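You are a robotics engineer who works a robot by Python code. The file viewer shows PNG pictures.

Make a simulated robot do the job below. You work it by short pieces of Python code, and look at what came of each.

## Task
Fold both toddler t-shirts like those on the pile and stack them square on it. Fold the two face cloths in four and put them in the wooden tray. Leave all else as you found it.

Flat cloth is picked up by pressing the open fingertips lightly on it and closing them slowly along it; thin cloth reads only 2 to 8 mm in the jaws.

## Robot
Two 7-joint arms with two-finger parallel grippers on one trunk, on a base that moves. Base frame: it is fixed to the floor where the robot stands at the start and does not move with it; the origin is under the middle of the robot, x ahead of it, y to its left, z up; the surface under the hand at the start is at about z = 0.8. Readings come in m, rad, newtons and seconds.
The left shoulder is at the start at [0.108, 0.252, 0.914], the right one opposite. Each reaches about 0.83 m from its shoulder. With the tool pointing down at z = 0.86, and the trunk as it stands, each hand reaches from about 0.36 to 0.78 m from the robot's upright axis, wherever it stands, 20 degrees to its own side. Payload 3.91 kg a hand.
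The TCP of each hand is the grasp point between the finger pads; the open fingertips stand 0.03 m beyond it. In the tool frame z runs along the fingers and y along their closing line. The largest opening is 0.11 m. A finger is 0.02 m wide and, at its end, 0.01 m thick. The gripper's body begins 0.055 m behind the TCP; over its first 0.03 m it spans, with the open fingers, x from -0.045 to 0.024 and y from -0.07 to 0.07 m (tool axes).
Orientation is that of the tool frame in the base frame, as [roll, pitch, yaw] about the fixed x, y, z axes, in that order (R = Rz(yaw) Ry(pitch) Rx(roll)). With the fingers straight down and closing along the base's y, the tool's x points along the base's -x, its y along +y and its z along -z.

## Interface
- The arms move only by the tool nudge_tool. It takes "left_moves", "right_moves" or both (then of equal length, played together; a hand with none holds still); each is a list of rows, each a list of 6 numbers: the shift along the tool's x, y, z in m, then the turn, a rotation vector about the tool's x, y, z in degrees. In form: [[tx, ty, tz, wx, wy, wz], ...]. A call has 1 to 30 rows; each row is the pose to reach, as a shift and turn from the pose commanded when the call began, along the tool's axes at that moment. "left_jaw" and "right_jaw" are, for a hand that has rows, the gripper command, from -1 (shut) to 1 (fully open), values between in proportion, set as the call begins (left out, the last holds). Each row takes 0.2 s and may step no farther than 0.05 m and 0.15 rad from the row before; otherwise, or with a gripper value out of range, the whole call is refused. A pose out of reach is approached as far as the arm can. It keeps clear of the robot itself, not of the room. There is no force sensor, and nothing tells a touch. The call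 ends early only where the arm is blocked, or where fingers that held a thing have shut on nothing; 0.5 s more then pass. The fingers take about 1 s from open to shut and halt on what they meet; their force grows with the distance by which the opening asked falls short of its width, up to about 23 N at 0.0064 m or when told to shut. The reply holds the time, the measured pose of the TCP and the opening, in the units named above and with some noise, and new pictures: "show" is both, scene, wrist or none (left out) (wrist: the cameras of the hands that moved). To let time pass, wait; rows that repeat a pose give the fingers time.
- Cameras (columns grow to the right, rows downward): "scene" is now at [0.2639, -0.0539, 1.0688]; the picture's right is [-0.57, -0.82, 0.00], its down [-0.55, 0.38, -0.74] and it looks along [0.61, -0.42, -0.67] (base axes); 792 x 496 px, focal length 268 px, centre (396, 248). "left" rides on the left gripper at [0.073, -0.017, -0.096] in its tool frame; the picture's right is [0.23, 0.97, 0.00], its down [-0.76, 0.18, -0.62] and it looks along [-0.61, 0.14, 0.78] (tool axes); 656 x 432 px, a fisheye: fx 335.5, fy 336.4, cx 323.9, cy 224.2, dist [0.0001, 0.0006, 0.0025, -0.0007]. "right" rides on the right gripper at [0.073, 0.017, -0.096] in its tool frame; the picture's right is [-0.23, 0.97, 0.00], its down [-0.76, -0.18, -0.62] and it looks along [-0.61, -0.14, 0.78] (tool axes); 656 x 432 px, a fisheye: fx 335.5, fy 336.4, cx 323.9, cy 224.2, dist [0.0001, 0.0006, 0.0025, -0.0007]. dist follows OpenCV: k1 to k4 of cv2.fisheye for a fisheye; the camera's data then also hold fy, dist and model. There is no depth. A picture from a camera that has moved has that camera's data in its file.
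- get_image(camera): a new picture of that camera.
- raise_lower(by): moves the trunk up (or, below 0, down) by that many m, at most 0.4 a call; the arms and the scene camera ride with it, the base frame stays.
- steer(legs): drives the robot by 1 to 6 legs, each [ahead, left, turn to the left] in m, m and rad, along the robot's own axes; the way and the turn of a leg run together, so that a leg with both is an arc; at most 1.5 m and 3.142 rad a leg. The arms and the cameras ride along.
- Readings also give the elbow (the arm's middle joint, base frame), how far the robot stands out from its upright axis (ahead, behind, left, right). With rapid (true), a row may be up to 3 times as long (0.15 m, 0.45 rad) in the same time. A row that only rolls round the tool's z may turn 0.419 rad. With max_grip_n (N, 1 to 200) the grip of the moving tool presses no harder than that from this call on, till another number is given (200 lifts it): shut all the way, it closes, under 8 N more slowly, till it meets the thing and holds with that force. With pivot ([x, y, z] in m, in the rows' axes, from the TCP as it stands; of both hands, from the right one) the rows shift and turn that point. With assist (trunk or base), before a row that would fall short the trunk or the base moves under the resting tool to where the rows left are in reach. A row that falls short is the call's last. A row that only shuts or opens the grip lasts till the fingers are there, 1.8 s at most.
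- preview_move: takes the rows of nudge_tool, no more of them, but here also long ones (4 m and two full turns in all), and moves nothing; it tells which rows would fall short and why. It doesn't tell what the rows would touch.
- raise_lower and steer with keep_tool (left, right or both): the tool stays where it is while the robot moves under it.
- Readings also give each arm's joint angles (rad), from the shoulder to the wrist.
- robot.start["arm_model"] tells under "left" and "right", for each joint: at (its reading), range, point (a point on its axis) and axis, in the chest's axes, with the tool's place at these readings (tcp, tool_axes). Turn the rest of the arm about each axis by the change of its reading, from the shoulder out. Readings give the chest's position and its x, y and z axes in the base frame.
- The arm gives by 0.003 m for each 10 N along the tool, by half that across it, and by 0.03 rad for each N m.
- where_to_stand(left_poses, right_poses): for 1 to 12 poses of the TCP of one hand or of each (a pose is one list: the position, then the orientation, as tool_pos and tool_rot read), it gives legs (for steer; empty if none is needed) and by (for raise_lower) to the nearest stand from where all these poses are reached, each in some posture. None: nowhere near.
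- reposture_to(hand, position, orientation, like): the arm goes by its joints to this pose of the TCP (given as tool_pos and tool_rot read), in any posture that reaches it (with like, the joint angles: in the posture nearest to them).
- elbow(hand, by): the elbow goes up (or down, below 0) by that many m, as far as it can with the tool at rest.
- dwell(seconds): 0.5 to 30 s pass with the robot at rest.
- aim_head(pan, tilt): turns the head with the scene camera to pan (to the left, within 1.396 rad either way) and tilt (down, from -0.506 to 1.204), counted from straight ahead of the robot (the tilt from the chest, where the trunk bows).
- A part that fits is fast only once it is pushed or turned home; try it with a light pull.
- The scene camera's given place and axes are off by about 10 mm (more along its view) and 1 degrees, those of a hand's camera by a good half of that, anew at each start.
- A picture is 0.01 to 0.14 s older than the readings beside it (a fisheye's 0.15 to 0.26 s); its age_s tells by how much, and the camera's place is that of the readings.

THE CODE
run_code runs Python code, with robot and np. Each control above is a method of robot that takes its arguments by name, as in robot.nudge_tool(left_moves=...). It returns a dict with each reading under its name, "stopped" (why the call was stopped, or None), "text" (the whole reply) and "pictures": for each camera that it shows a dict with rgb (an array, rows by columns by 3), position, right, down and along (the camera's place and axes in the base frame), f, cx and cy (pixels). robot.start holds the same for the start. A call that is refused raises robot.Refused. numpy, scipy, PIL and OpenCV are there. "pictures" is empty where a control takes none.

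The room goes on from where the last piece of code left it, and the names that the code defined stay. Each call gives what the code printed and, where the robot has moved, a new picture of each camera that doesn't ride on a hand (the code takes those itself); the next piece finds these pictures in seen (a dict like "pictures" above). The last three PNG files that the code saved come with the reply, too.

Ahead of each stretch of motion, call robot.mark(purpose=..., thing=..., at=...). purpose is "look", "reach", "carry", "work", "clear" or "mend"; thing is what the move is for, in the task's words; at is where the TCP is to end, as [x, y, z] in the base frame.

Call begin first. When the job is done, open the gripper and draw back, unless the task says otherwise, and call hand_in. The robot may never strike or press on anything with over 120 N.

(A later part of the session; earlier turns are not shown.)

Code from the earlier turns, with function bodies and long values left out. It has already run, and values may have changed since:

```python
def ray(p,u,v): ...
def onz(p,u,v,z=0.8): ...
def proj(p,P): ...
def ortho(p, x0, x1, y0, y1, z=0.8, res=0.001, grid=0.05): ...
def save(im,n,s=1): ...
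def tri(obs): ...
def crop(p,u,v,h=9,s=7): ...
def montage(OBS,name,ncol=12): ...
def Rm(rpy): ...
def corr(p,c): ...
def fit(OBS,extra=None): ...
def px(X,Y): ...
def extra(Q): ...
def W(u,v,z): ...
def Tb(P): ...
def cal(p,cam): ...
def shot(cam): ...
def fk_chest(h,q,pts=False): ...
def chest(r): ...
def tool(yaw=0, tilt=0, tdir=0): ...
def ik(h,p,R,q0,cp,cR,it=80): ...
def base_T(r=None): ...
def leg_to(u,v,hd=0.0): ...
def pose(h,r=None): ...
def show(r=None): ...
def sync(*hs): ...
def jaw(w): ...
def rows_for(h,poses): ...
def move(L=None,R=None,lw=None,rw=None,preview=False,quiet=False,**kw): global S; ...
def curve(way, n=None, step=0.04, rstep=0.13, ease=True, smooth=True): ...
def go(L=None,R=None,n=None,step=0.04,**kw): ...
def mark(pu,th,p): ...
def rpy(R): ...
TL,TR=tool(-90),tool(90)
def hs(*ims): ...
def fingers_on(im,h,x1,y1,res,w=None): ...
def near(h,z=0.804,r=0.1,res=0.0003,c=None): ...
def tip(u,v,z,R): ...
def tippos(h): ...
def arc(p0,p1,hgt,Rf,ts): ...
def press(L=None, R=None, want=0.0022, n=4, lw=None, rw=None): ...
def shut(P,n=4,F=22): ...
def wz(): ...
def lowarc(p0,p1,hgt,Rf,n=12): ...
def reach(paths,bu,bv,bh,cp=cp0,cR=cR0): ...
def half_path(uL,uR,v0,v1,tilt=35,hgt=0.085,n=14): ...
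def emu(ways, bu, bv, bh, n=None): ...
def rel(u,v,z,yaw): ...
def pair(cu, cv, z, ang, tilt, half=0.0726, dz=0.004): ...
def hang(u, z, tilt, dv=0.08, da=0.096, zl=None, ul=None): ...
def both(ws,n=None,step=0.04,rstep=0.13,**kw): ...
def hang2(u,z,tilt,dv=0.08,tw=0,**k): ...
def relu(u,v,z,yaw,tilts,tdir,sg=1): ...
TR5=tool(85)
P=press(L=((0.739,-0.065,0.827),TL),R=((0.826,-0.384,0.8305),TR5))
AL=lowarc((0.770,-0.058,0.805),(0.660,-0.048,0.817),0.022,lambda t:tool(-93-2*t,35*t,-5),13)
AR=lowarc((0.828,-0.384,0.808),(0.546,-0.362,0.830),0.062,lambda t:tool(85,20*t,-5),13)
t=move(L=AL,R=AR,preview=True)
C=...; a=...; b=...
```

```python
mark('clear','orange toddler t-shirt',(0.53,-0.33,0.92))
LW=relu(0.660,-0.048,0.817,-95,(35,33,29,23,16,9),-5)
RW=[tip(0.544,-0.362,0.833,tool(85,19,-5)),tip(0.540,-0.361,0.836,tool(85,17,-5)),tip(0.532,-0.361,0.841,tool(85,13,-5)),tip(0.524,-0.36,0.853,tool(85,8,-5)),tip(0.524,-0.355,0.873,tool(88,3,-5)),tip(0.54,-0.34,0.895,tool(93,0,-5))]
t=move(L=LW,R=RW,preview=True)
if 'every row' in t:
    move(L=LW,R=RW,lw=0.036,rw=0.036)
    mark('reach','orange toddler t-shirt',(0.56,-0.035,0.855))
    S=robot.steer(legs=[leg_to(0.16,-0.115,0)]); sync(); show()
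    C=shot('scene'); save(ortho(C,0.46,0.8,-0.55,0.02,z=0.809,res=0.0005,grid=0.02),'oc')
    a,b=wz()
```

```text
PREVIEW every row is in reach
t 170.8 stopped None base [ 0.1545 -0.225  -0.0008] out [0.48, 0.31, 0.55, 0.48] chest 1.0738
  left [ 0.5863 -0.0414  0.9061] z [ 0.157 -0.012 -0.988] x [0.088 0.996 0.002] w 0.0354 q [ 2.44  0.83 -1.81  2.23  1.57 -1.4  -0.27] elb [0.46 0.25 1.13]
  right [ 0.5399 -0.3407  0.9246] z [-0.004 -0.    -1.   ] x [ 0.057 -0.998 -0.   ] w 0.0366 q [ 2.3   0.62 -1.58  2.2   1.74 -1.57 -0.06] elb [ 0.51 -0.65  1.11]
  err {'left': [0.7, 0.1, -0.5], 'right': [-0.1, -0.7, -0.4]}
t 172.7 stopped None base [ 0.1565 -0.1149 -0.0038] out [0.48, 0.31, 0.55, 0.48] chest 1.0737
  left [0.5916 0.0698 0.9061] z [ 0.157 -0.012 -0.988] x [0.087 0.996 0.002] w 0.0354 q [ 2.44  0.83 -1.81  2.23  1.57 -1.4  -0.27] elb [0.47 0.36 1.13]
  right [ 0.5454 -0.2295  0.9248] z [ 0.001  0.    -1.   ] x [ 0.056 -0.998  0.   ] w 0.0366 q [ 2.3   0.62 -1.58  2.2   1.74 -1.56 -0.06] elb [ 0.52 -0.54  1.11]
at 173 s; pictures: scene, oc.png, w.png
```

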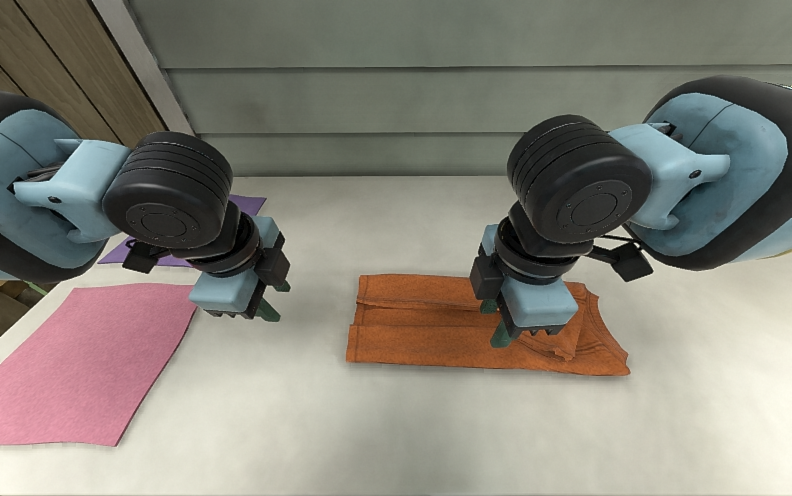

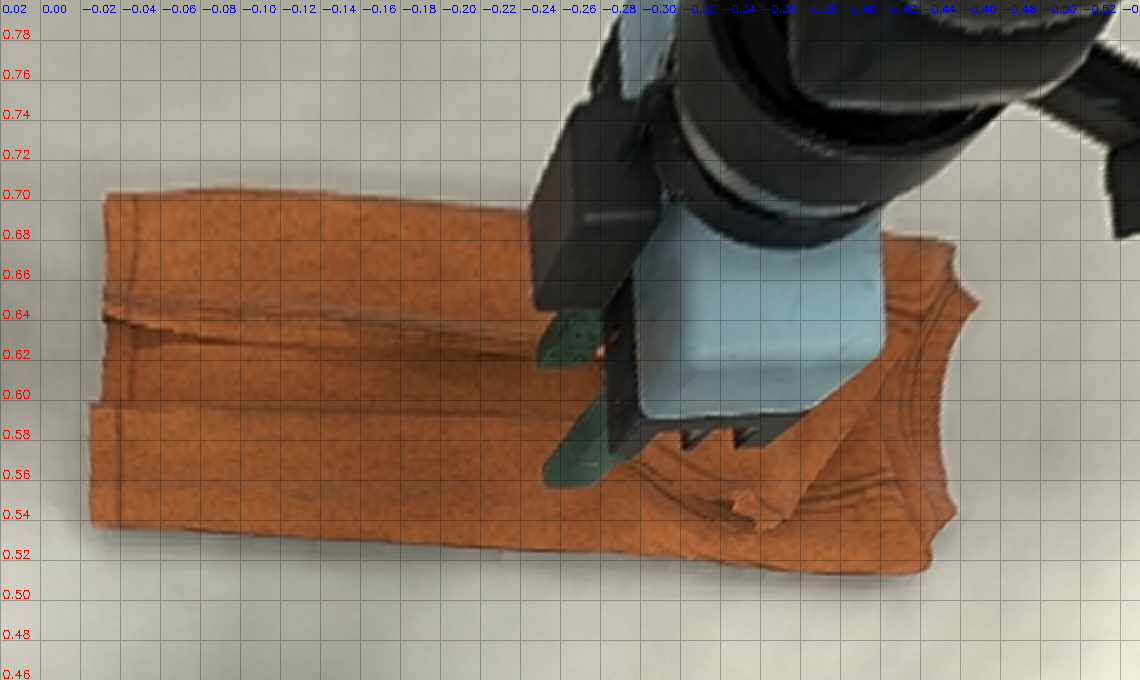

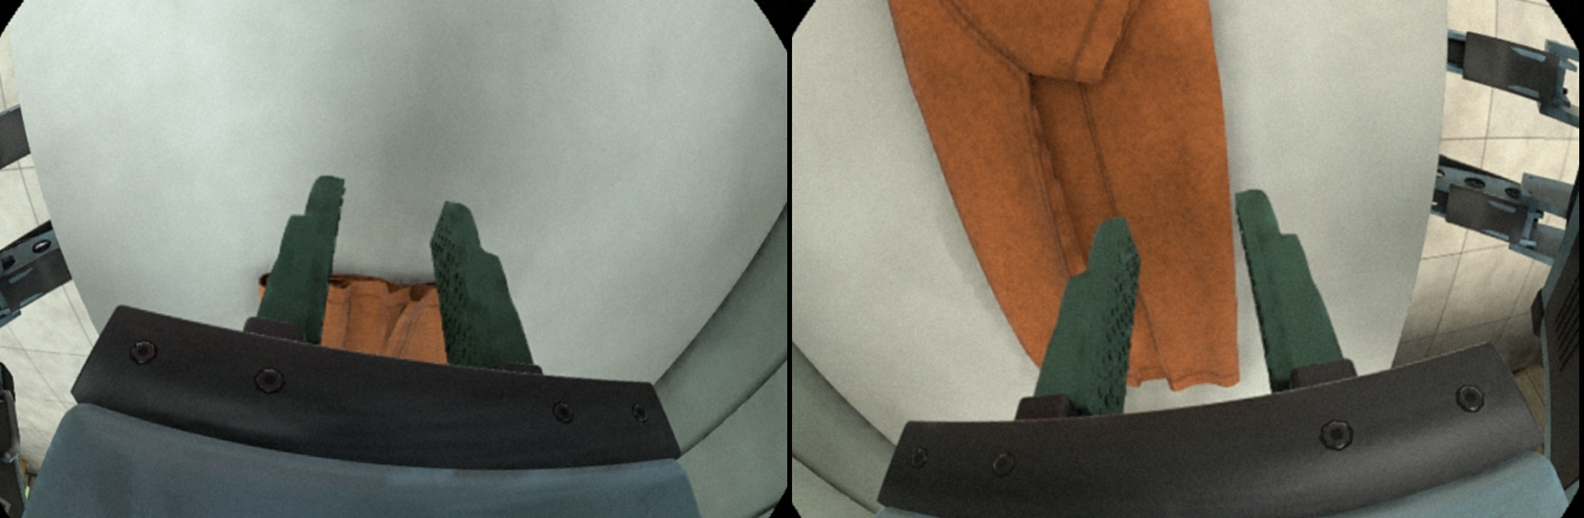

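```python
HL,HR=tool(-3,5,-93),tool(177,5,-93)
ws=[(tip(0.56,0.03,0.87,tool(-45,2,-60)),tip(0.655,-0.17,0.875,tool(132,2,-93))),
    (tip(0.555,-0.03,0.845,tool(-8,4,-93)),tip(0.688,-0.075,0.85,tool(172,4,-93))),
    (tip(0.555,-0.038,0.823,HL),tip(0.686,-0.046,0.827,HR))]
t=both(ws,preview=True)
if 'every row' in t:
    both(ws,lw=0.036,rw=0.036)
    a,b=wz(); save(hs(near('left',c=a,z=0.806),near('right',c=b,z=0.808)),'wo')
```

```text
PREVIEW every row is in reach
t 176.4 stopped None base [ 0.1565 -0.1147 -0.0038] out [0.63, 0.31, 0.46, 0.31] chest 1.0736
  left [ 0.555  -0.036   0.8532] z [-0.005 -0.085 -0.996] x [-0.999  0.054  0.   ] w 0.0354 q [ 2.34  0.52 -1.86  2.14  1.63 -1.24  1.54] elb [0.53 0.28 1.12]
  right [ 0.6862 -0.043   0.8566] z [-0.007 -0.09  -0.996] x [ 0.999 -0.054 -0.002] w 0.0366 q [ 2.15 -0.09 -1.65  1.16  1.59 -1.59 -1.84] elb [ 0.56 -0.31  1.07]
  err {'left': [-0.1, -0.6, 0.3], 'right': [0.1, 0.4, -0.3]}
at 176 s; pictures: scene, w.png, wo.png
```

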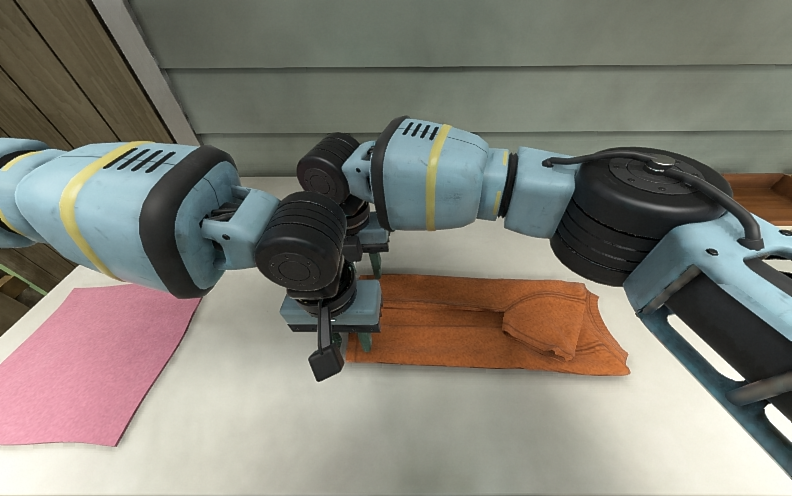

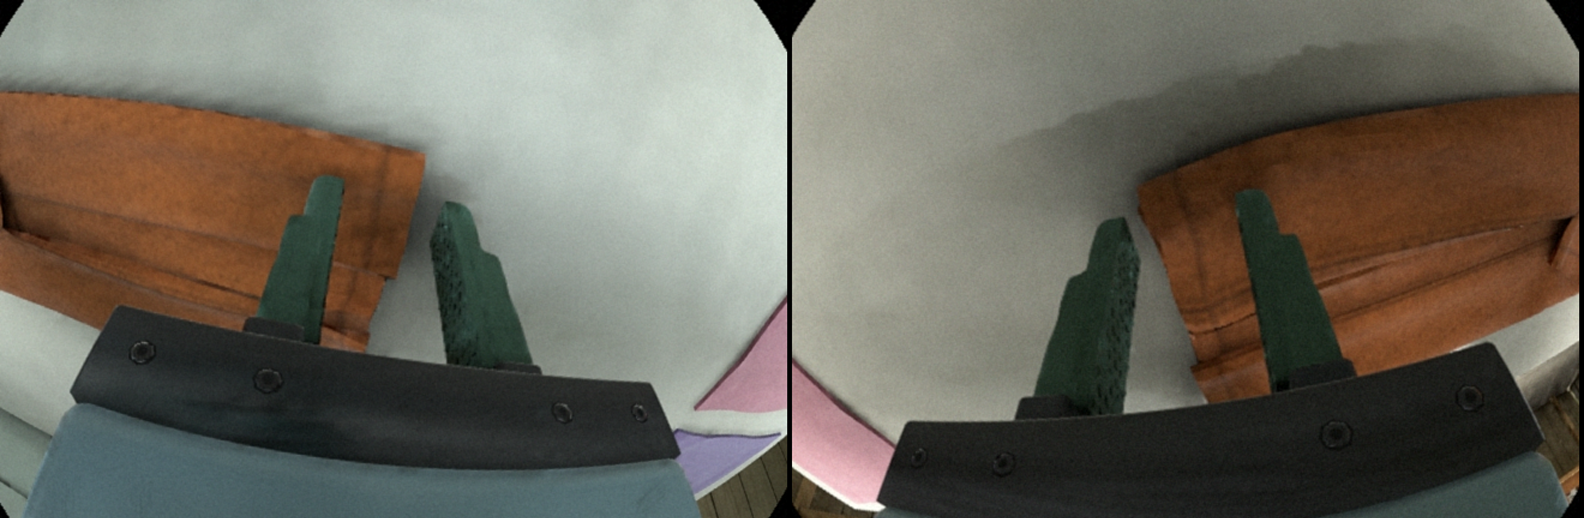

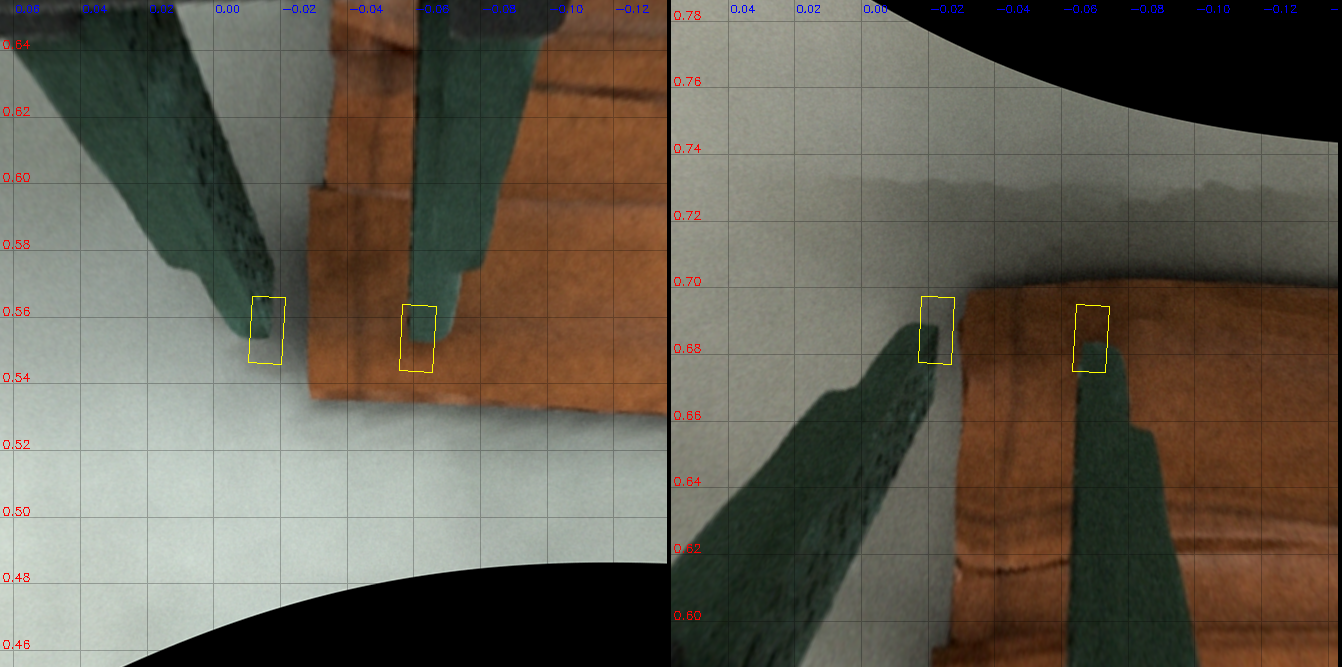

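```python
P=press(L=tip(0.553,-0.041,0.7985,HL),R=tip(0.683,-0.044,0.802,HR),want=0.0025)
shut(P)
C=shot('scene'); save(ortho(C,0.46,0.8,-0.55,0.02,z=0.809,res=0.0005,grid=0.02),'oc')
a,b=wz()
if min(S['left_grip_width'],S['right_grip_width'])>0.003:
    mark('work','orange toddler t-shirt',(0.533,-0.41,0.85))
    ws=[(tip(0.552,-0.054,0.835,tool(-3,4,-93)),tip(0.682,-0.057,0.839,tool(177,4,-93))),
        (tip(0.550,-0.084,0.872,tool(-3,1,-93)),tip(0.680,-0.088,0.876,tool(177,1,-93))),
        (tip(0.548,-0.120,0.885,tool(-3,3,87)),tip(0.678,-0.125,0.889,tool(177,3,87)))]
    both(ws,n=6)
    u0,v0,h0=base_T()
    S=robot.steer(legs=[leg_to(u0-0.013,v0-0.225,h0)]); sync(); show()
    a,b=wz()
    C=shot('scene'); save(ortho(C,0.46,0.8,-0.55,-0.1,z=0.812,res=0.0005,grid=0.02),'oc2')
```

```text
err {'left': [0.2, 0.2, 1.9], 'right': [0.1, 0.3, 2.0]}
contact z {'left': np.float64(0.8303), 'right': np.float64(0.8339)}
t 178.9 stopped None base [ 0.1565 -0.1146 -0.0038] out [0.63, 0.31, 0.46, 0.31] chest 1.0736
  left [ 0.5534 -0.0393  0.8314] z [-0.    -0.093 -0.996] x [-0.999  0.054 -0.005] w 0.0048 q [ 2.29  0.51 -1.88  2.14  1.56 -1.21  1.56] elb [0.54 0.28 1.1 ]
  right [ 0.6829 -0.0415  0.8349] z [-0.002 -0.09  -0.996] x [ 0.998 -0.056  0.003] w 0.0039 q [ 2.11 -0.09 -1.66  1.17  1.56 -1.56 -1.83] elb [ 0.56 -0.31  1.05]
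  err {'left': [0.3, -0.9, 3.6], 'right': [-0.2, -0.1, 3.5]}
t 180.6 stopped None base [ 0.1565 -0.1146 -0.0038] out [0.62, 0.31, 0.35, 0.37] chest 1.0737
  left [ 0.548  -0.1216  0.9152] z [ 0.008  0.05  -0.999] x [-0.999  0.052 -0.005] w 0.0041 q [ 2.44  0.19 -1.74  1.92  1.82 -1.42  1.63] elb [0.55 0.17 1.16]
  right [ 0.6779 -0.1263  0.919 ] z [-0.002  0.053 -0.999] x [ 0.998 -0.055 -0.005] w 0.0037 q [ 2.2   0.26 -1.52  1.53  1.65 -1.59 -1.81] elb [ 0.56 -0.42  1.09]
  err {'left': [0.1, -0.1, 0.2], 'right': [-0.0, 0.2, 0.0]}
t 183.6 stopped None base [ 0.1484 -0.3399  0.0002] out [0.62, 0.31, 0.35, 0.36] chest 1.0738
  left [ 0.5346 -0.3466  0.9148] z [ 0.008  0.048 -0.999] x [-0.999  0.052 -0.005] w 0.0041 q [ 2.44  0.19 -1.74  1.93  1.82 -1.42  1.63] elb [ 0.54 -0.05  1.16]
  right [ 0.6655 -0.3511  0.9191] z [-0.002  0.051 -0.999] x [ 0.999 -0.052 -0.005] w 0.0037 q [ 2.2   0.25 -1.53  1.53  1.65 -1.59 -1.81] elb [ 0.55 -0.65  1.09]
at 184 s; pictures: scene, oc.png, w.png, oc2.png
```

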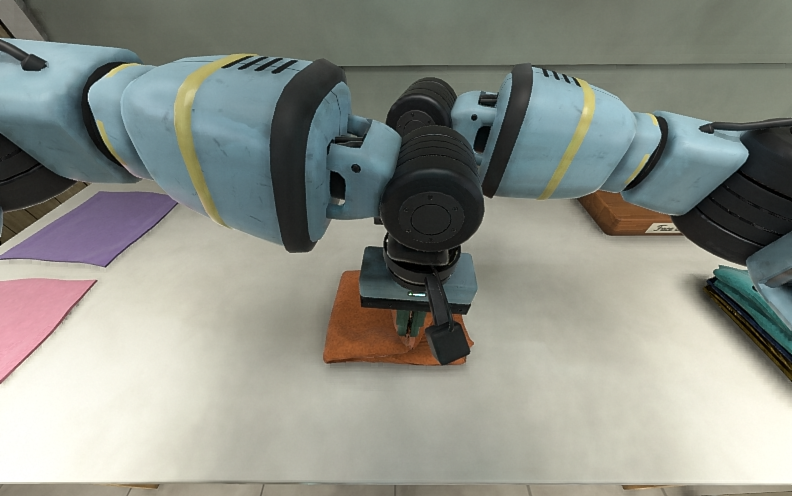

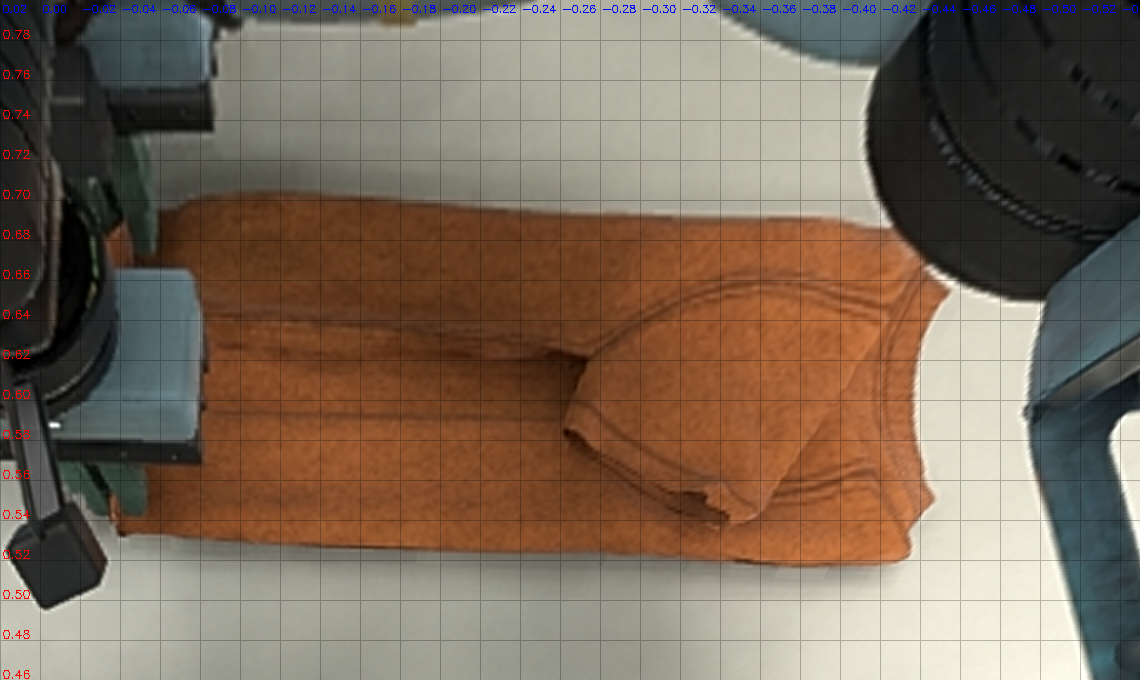

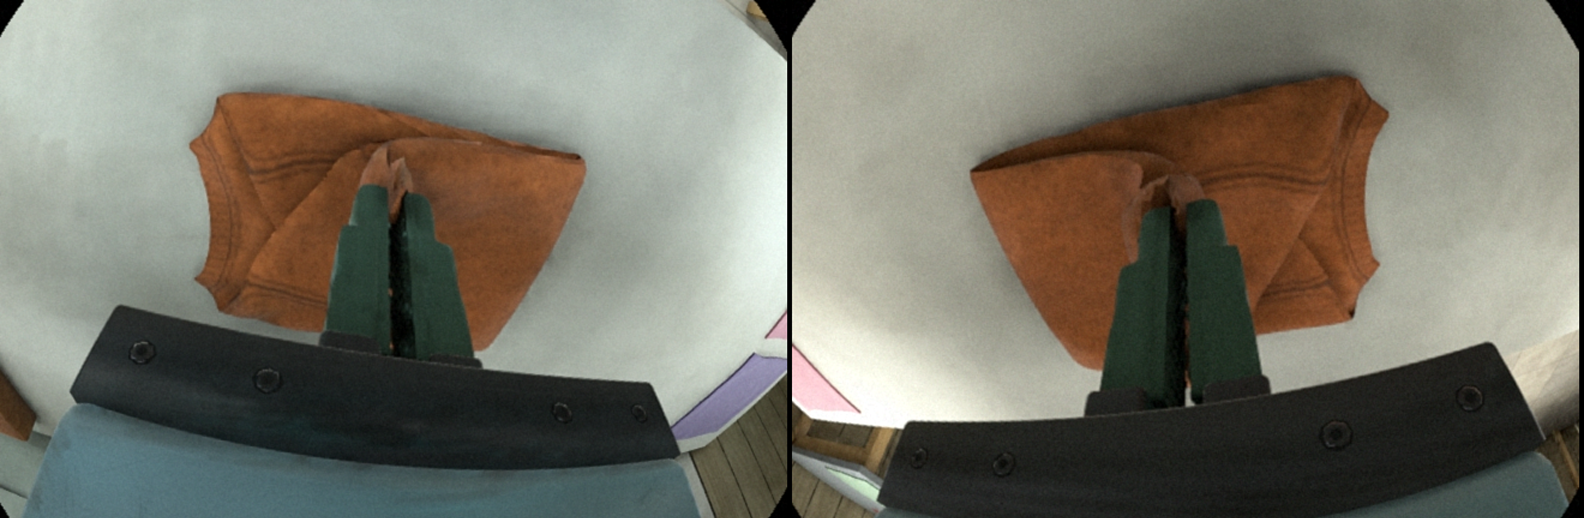

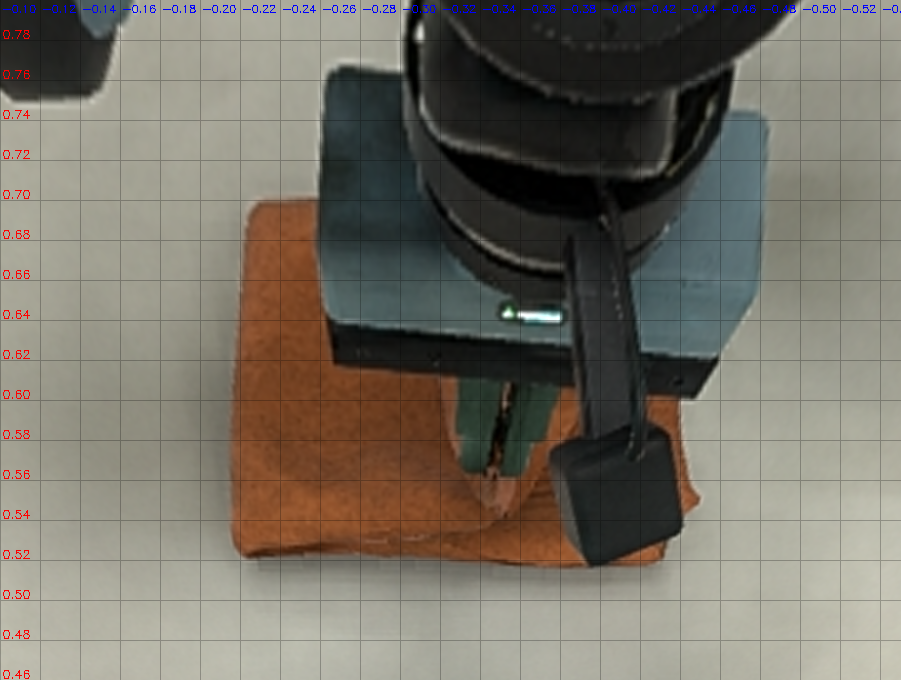

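```python
ws=[(tip(0.536,-0.374,0.862,tool(-2,14,88)),tip(0.666,-0.379,0.866,tool(178,14,88))),
    (tip(0.537,-0.396,0.823,tool(-2,25,88)),tip(0.667,-0.401,0.827,tool(178,25,88)))]
t=both(ws,n=6,preview=True)
if 'every row' in t:
    both(ws,n=6)
    a,b=wz()
    C=shot('scene'); save(ortho(C,0.46,0.8,-0.55,-0.1,z=0.812,res=0.0005,grid=0.02),'oc2')
```

```text
PREVIEW every row is in reach
t 186.4 stopped None base [ 0.1484 -0.3403  0.0002] out [0.62, 0.31, 0.32, 0.48] chest 1.0726
  left [ 0.5364 -0.4091  0.8508] z [ 0.019  0.423 -0.906] x [-0.999  0.033 -0.005] w 0.0041 q [ 2.26 -0.22 -1.81  1.5   1.75 -1.75  1.65] elb [ 0.54 -0.19  1.1 ]
  right [ 0.6665 -0.4137  0.8542] z [ 0.017  0.419 -0.908] x [ 0.999 -0.037  0.002] w 0.0037 q [ 1.96  0.61 -1.44  1.76  1.61 -1.22 -2.  ] elb [ 0.51 -0.76  1.01]
  err {'left': [-0.2, -0.4, 0.6], 'right': [-0.1, -0.0, 0.0]}
at 186 s; pictures: scene, w.png, oc2.png
```

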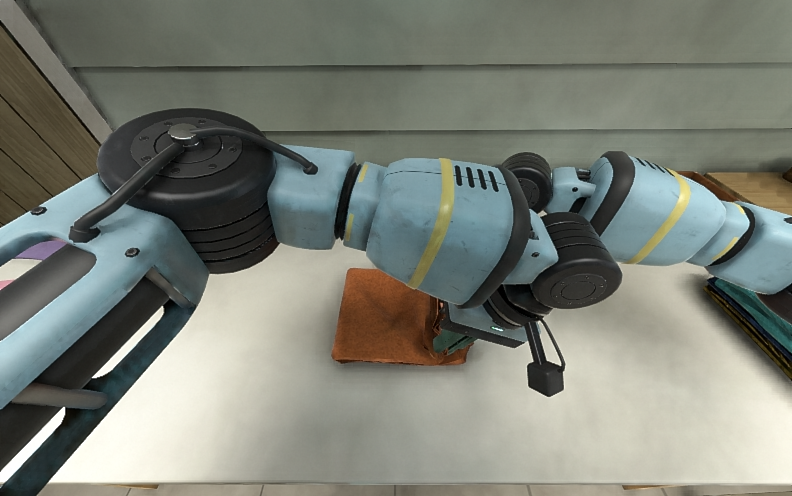

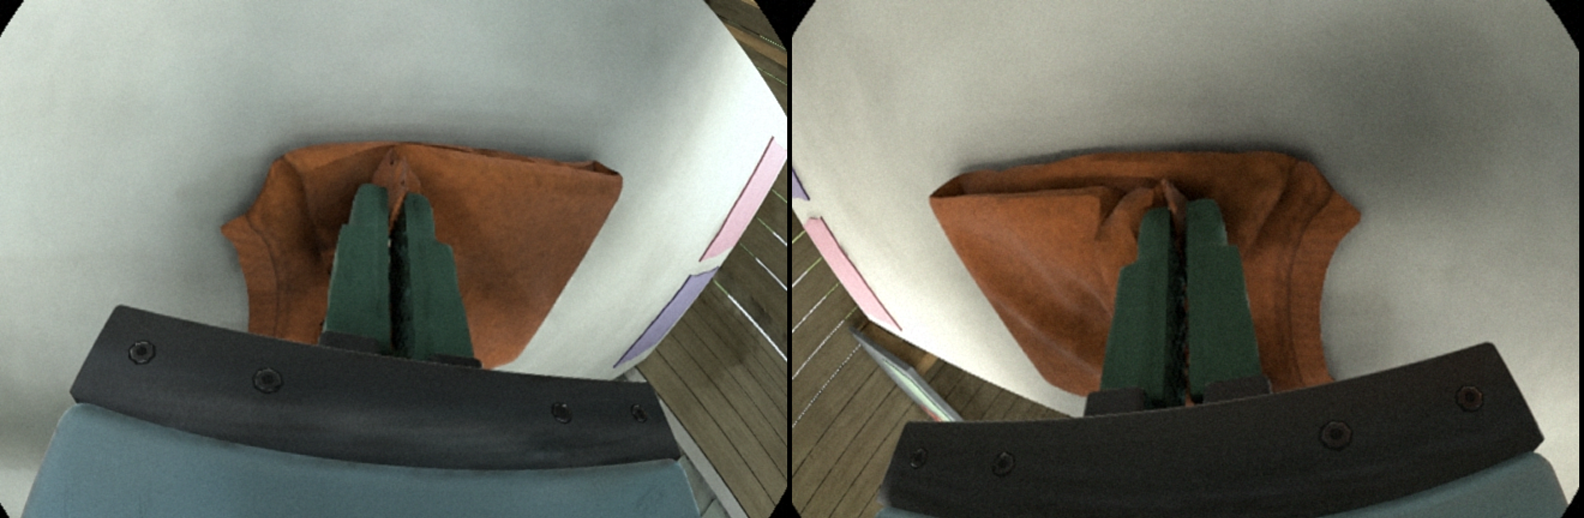

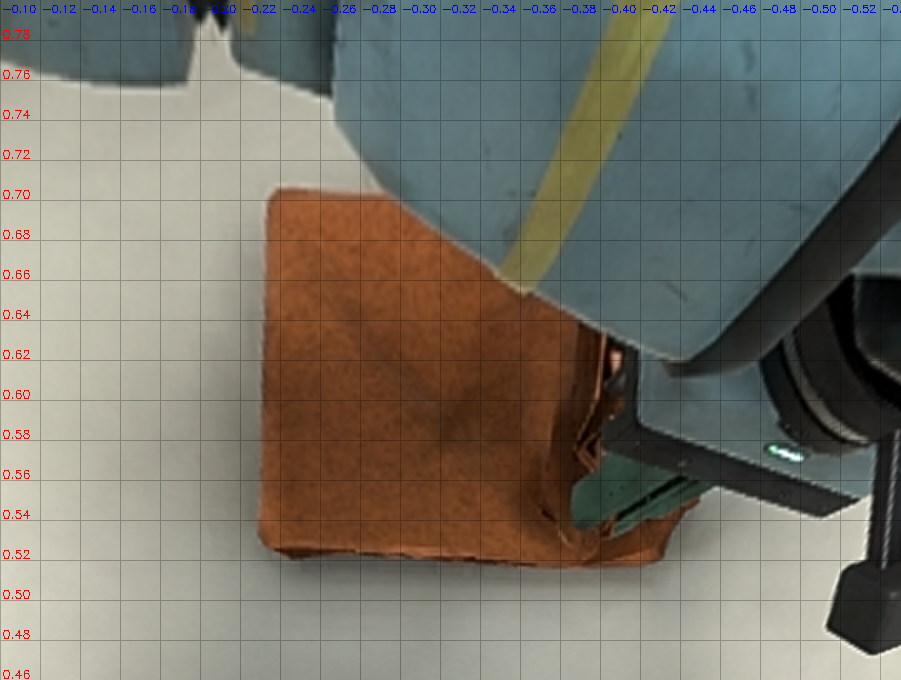

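```python
mark('clear','orange toddler t-shirt',(0.54,-0.41,0.92))
def rel2(u,v,z,yaw):
    return [tip(u,v-d,z+e,tool(yaw,t,88)) for d,e,t in((0.003,0.003,25),(0.010,0.006,23),(0.022,0.010,19),(0.034,0.022,13),(0.036,0.045,7),(0.02,0.07,1))]
LW=rel2(0.537,-0.396,0.823,-2); RW=rel2(0.667,-0.401,0.827,178)
t=move(L=LW,R=RW,preview=True)
if 'every row' in t:
    move(L=LW,R=RW,lw=0.044,rw=0.044)
    a,b=wz()
    save(hs(ortho(a,0.48,0.75,-0.5,-0.18,z=0.812,res=0.0005,grid=0.02),ortho(b,0.48,0.75,-0.5,-0.18,z=0.812,res=0.0005,grid=0.02)),'wo0')
    mark('reach','orange toddler t-shirt',(0.545,-0.245,0.865))
    S=robot.steer(legs=[leg_to(0.15,-0.24,0)]); sync(); show()
    GL,GR=tool(-2,7,-92),tool(178,7,-92)
    go(L=[tip(0.543,-0.243,0.836,GL)],R=[tip(0.677,-0.248,0.840,GR)],lw=0.044,rw=0.044)
    a=shot('left'); b=shot('right'); save(hs(near('left',c=a,z=0.812),near('right',c=b,z=0.814)),'wo')
```

```text
PREVIEW every row is in reach
t 188.1 stopped None base [ 0.1484 -0.3401  0.0002] out [0.62, 0.31, 0.31, 0.42] chest 1.074
  left [ 0.5367 -0.4179  0.9234] z [ 0.005  0.017 -1.   ] x [-0.999  0.033 -0.004] w 0.0442 q [ 2.27  0.02 -1.56  1.73  1.71 -1.58  1.68] elb [ 0.55 -0.11  1.11]
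  right [ 0.6674 -0.4224  0.9266] z [ 0.001  0.021 -1.   ] x [ 0.999 -0.035  0.   ] w 0.0437 q [ 2.21  0.43 -1.52  1.64  1.66 -1.63 -1.89] elb [ 0.53 -0.7   1.09]
  err {'left': [-0.3, -1.4, 0.4], 'right': [0.5, -0.8, -0.4]}
t 190.2 stopped None base [ 0.1433 -0.2388  0.0032] out [0.62, 0.31, 0.31, 0.42] chest 1.0741
  left [ 0.5385 -0.3172  0.9232] z [ 0.003  0.02  -1.   ] x [-0.999  0.033 -0.002] w 0.0442 q [ 2.27  0.02 -1.56  1.73  1.71 -1.59  1.68] elb [ 0.55 -0.01  1.11]
  right [ 0.6688 -0.3217  0.9268] z [ 0.001  0.02  -1.   ] x [ 0.999 -0.035  0.   ] w 0.0437 q [ 2.21  0.43 -1.52  1.64  1.66 -1.63 -1.89] elb [ 0.54 -0.6   1.09]
t 191.5 stopped None base [ 0.1433 -0.2387  0.0032] out [0.63, 0.31, 0.39, 0.32] chest 1.0742
  left [ 0.5428 -0.2397  0.8657] z [-0.004 -0.122 -0.992] x [-0.999  0.034 -0.   ] w 0.0442 q [ 2.13  0.33 -1.6   2.01  1.55 -1.42  1.64] elb [0.55 0.09 1.06]
  right [ 0.6774 -0.2441  0.8698] z [-0.009 -0.12  -0.993] x [ 0.999 -0.037 -0.005] w 0.0437 q [ 2.15  0.13 -1.61  1.38  1.56 -1.66 -1.85] elb [ 0.56 -0.5   1.07]
  err {'left': [-0.3, -0.4, -0.1], 'right': [0.3, 0.2, 0.0]}
at 191 s; pictures: scene, w.png, wo0.png, wo.png
```

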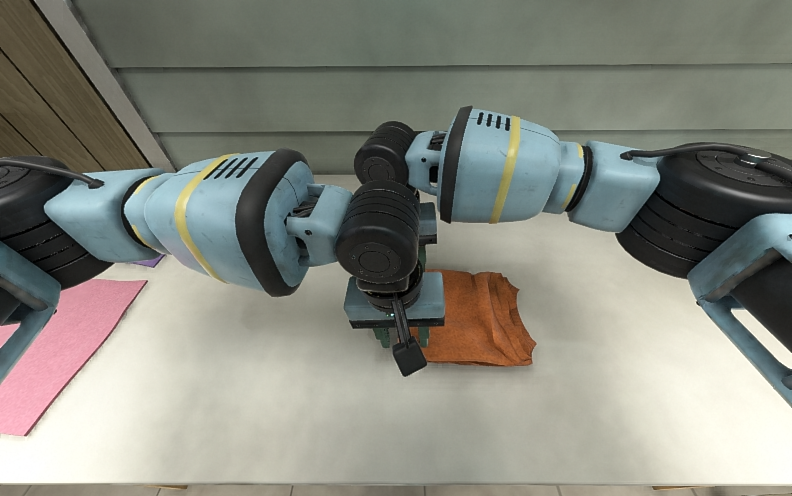

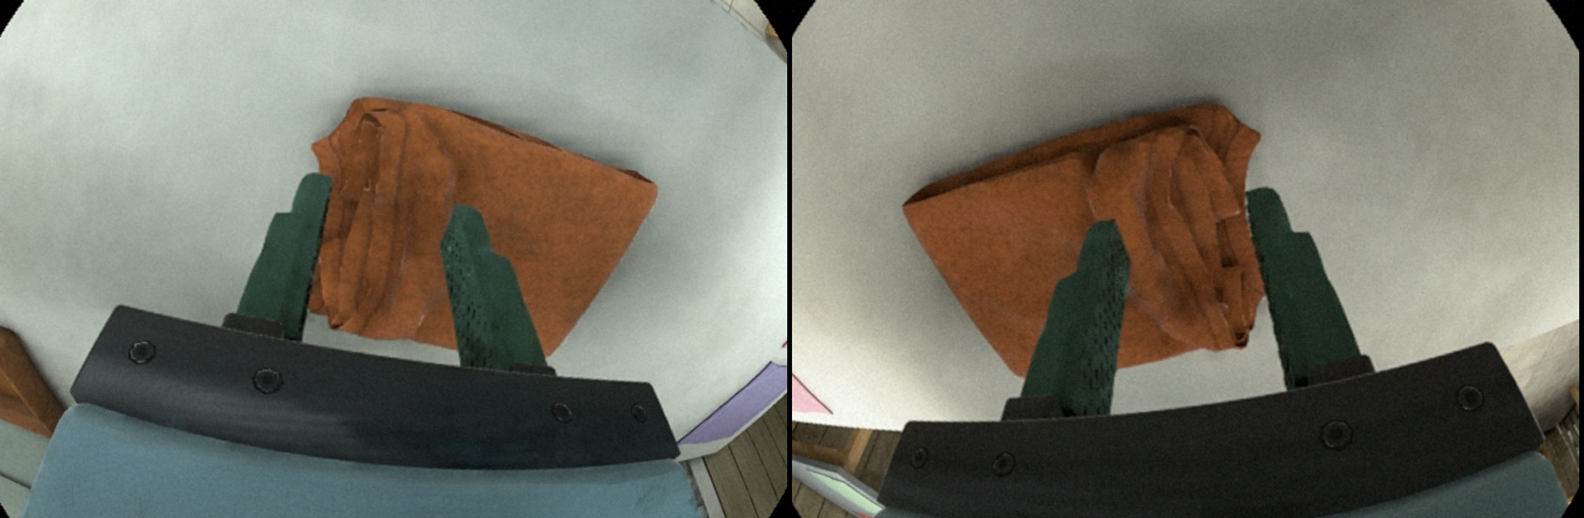

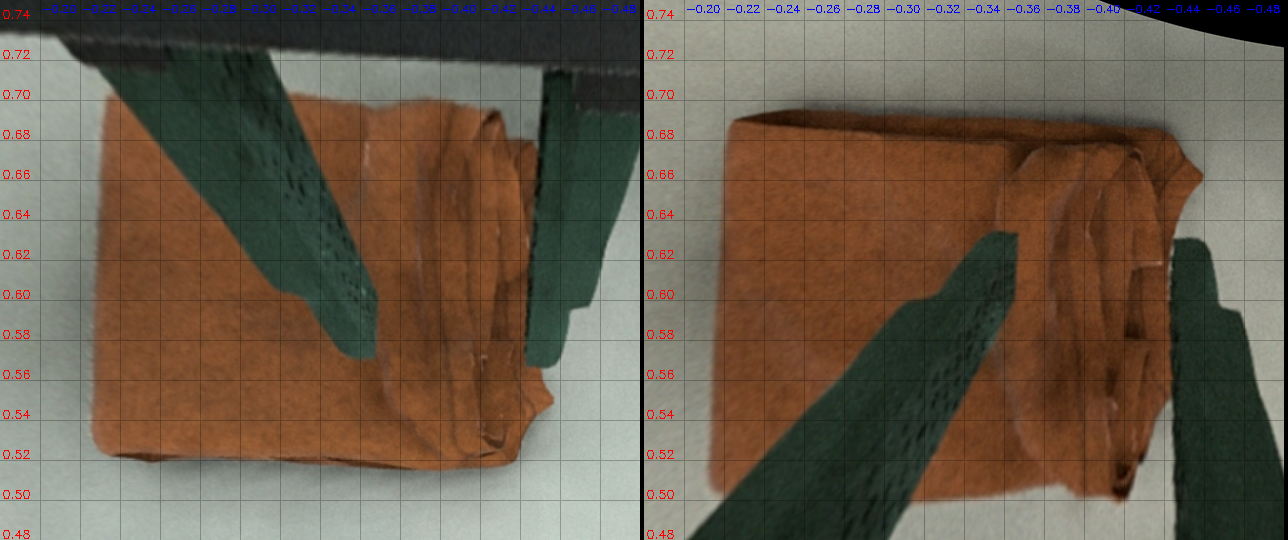

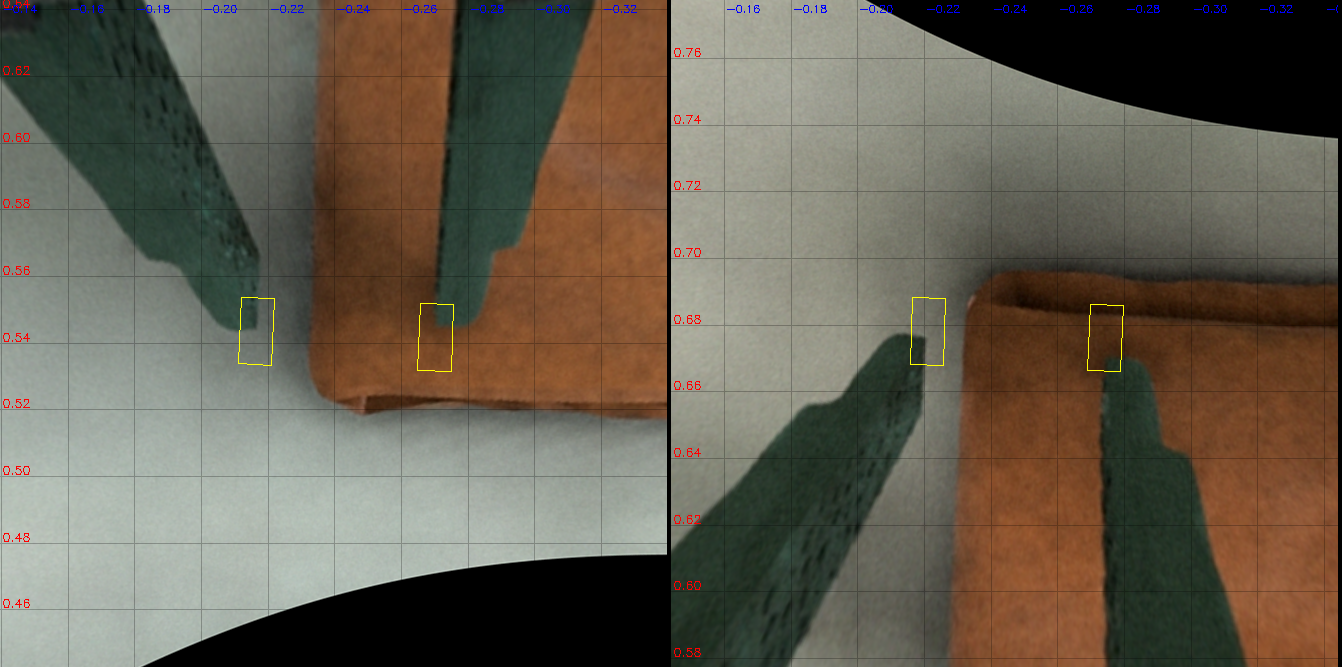

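```python
P=press(L=tip(0.541,-0.246,0.800,GL),R=tip(0.671,-0.248,0.804,GR),want=0.0025,n=5)
shut(P,n=5)
a,b=wz(); save(hs(a['rgb'][100:320,200:480],b['rgb'][100:320,200:480]),'wz',2.6)
def pairm(cu,cv,z,ang,tilt,half=0.065,dz=0.004):
    a=np.radians(ang); d=np.array([np.cos(a),np.sin(a)])*half
    return (tip(cu-d[0],cv-d[1],z,tool(ang,tilt,ang-90)),tip(cu+d[0],cv+d[1],z+dz,tool(180+ang,tilt,ang-90)))
ws=[pairm(0.606,-0.262,0.87,-2,5),pairm(0.606,-0.272,0.95,-2,2),pairm(0.606,-0.268,1.02,-8,0),pairm(0.62,-0.255,1.06,-45,-6),pairm(0.66,-0.24,1.08,-90,-12)]
if min(S['left_grip_width'],S['right_grip_width'])>0.006 and 'every row' in both(ws,preview=True):
    mark('carry','orange toddler t-shirt',(0.46,-0.98,0.90))
    both(ws)
    a,b=wz()
```

```text
err {'left': [0.3, 0.2, 2.7], 'right': [0.7, -0.3, 2.5]}
contact z {'left': np.float64(0.8325), 'right': np.float64(0.8363)}
t 194.5 stopped None base [ 0.1433 -0.2387  0.0032] out [0.63, 0.31, 0.39, 0.33] chest 1.0748
  left [ 0.5407 -0.2436  0.8341] z [ 0.    -0.13  -0.991] x [-0.999  0.035 -0.005] w 0.0076 q [ 2.08  0.32 -1.65  2.    1.47 -1.37  1.65] elb [0.55 0.09 1.05]
  right [ 0.6703 -0.2442  0.8384] z [-0.002 -0.128 -0.992] x [ 0.999 -0.033  0.002] w 0.0076 q [ 2.11  0.13 -1.65  1.4   1.53 -1.61 -1.83] elb [ 0.56 -0.5   1.05]
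  err {'left': [-0.4, -1.2, 4.1], 'right': [-0.8, 0.1, 4.6]}
PREVIEW every row is in reach
t 199.1 stopped None base [ 0.1433 -0.2387  0.0032] out [0.55, 0.31, 0.41, 0.4] chest 1.0746
  left [ 0.6537 -0.1751  1.1087] z [ 0.21   0.003 -0.978] x [-0.003  1.     0.002] w 0.0069 q [ 2.52  0.35 -1.37  1.58  1.74 -1.83 -0.3 ] elb [0.52 0.1  1.19]
  right [ 0.6537 -0.3046  1.1134] z [ 0.208 -0.003 -0.978] x [-0.004 -1.     0.002] w 0.0069 q [ 2.64  0.36 -1.52  1.57  1.85 -1.72 -0.33] elb [ 0.5  -0.58  1.22]
  err {'left': [-0.1, -0.1, -0.6], 'right': [-0.0, 0.4, 0.1]}
at 200 s; pictures: scene, wz.png, w.png
```

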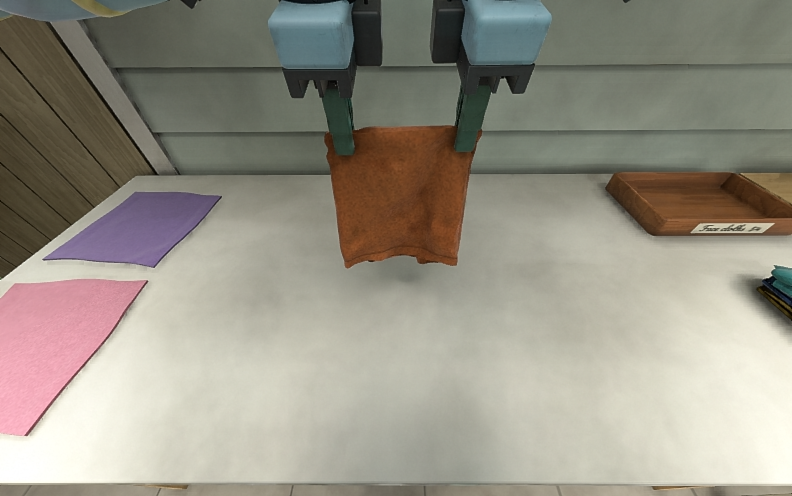

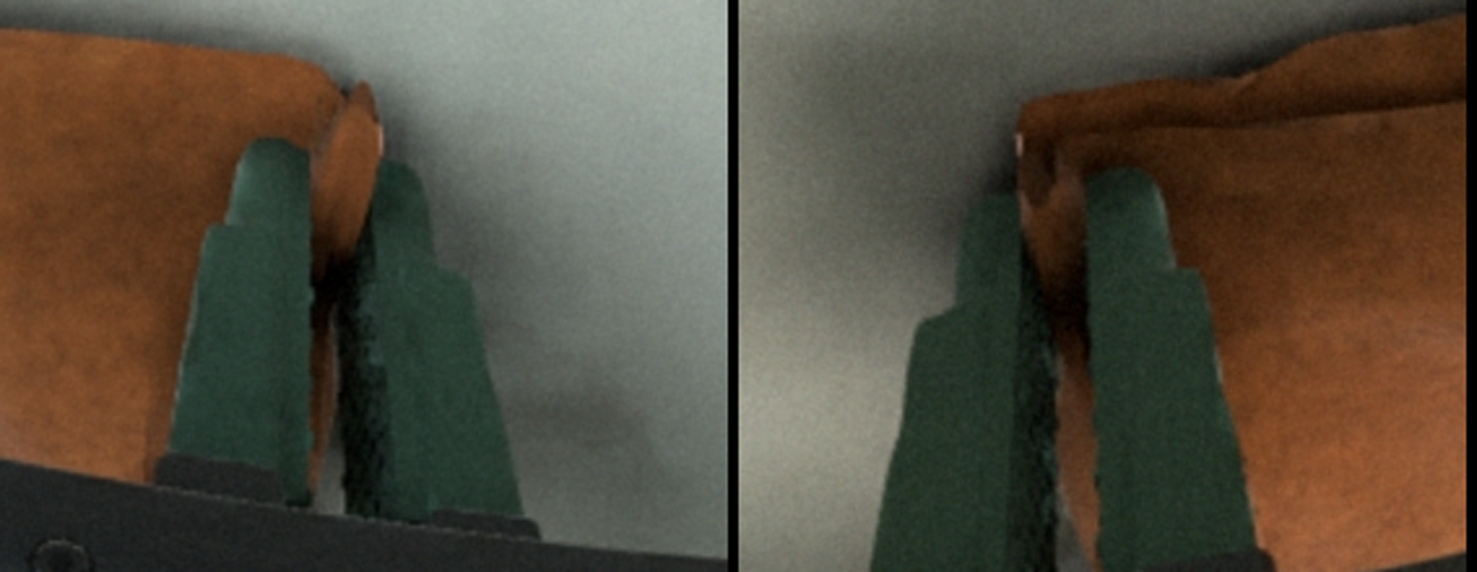

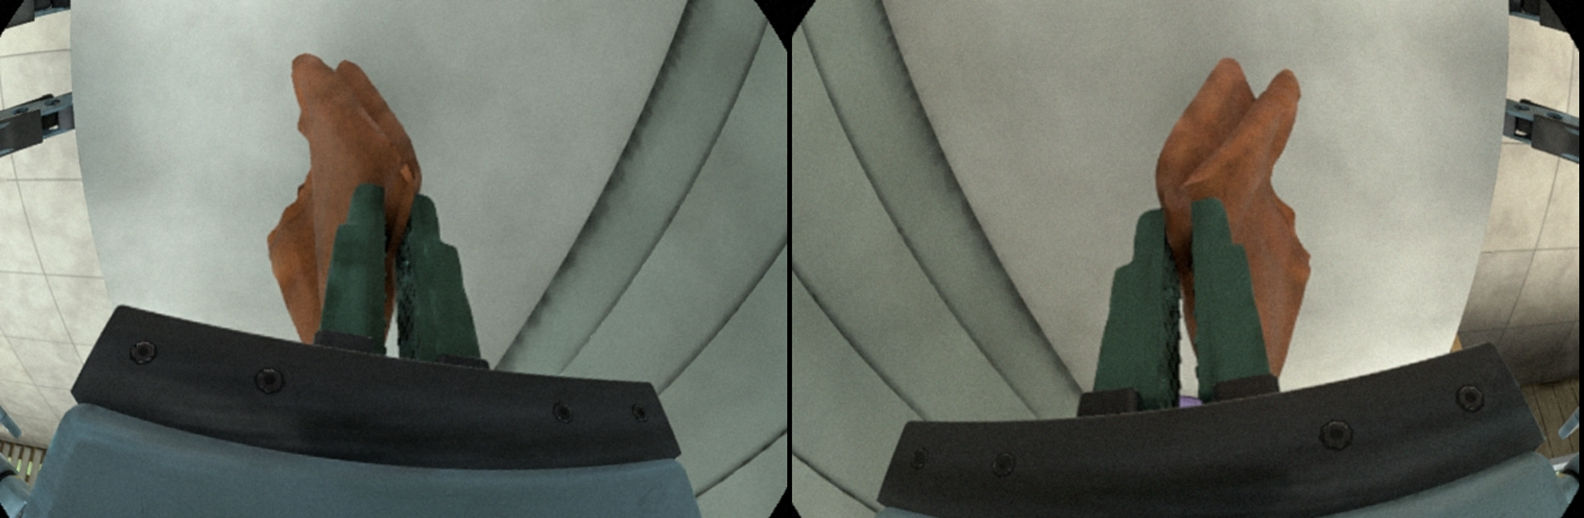

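```python
S=robot.steer(legs=[leg_to(0.035,-0.979,0)]); sync(); show()
a,b=wz()
C=shot('scene'); save(C['rgb'][100:360,260:540],'s2',4)
save(hs(*[ortho(c,0.40,0.74,-1.14,-0.82,z=0.855,res=0.00065,grid=0.02) for c in (C,a,b)]),'oc')
```

```text
t 207.1 stopped None base [ 0.0467 -0.9831  0.0232] out [0.55, 0.31, 0.41, 0.4] chest 1.0744
  left [ 0.5513 -0.9096  1.1093] z [ 0.21   0.009 -0.978] x [-0.028  1.     0.003] w 0.0069 q [ 2.52  0.35 -1.37  1.58  1.74 -1.83 -0.3 ] elb [ 0.41 -0.64  1.19]
  right [ 0.5545 -1.0394  1.1135] z [ 0.208  0.005 -0.978] x [ 0.024 -1.     0.   ] w 0.0069 q [ 2.64  0.36 -1.52  1.57  1.85 -1.72 -0.33] elb [ 0.41 -1.32  1.22]
at 208 s; pictures: scene, w.png, s2.png, oc.png
```

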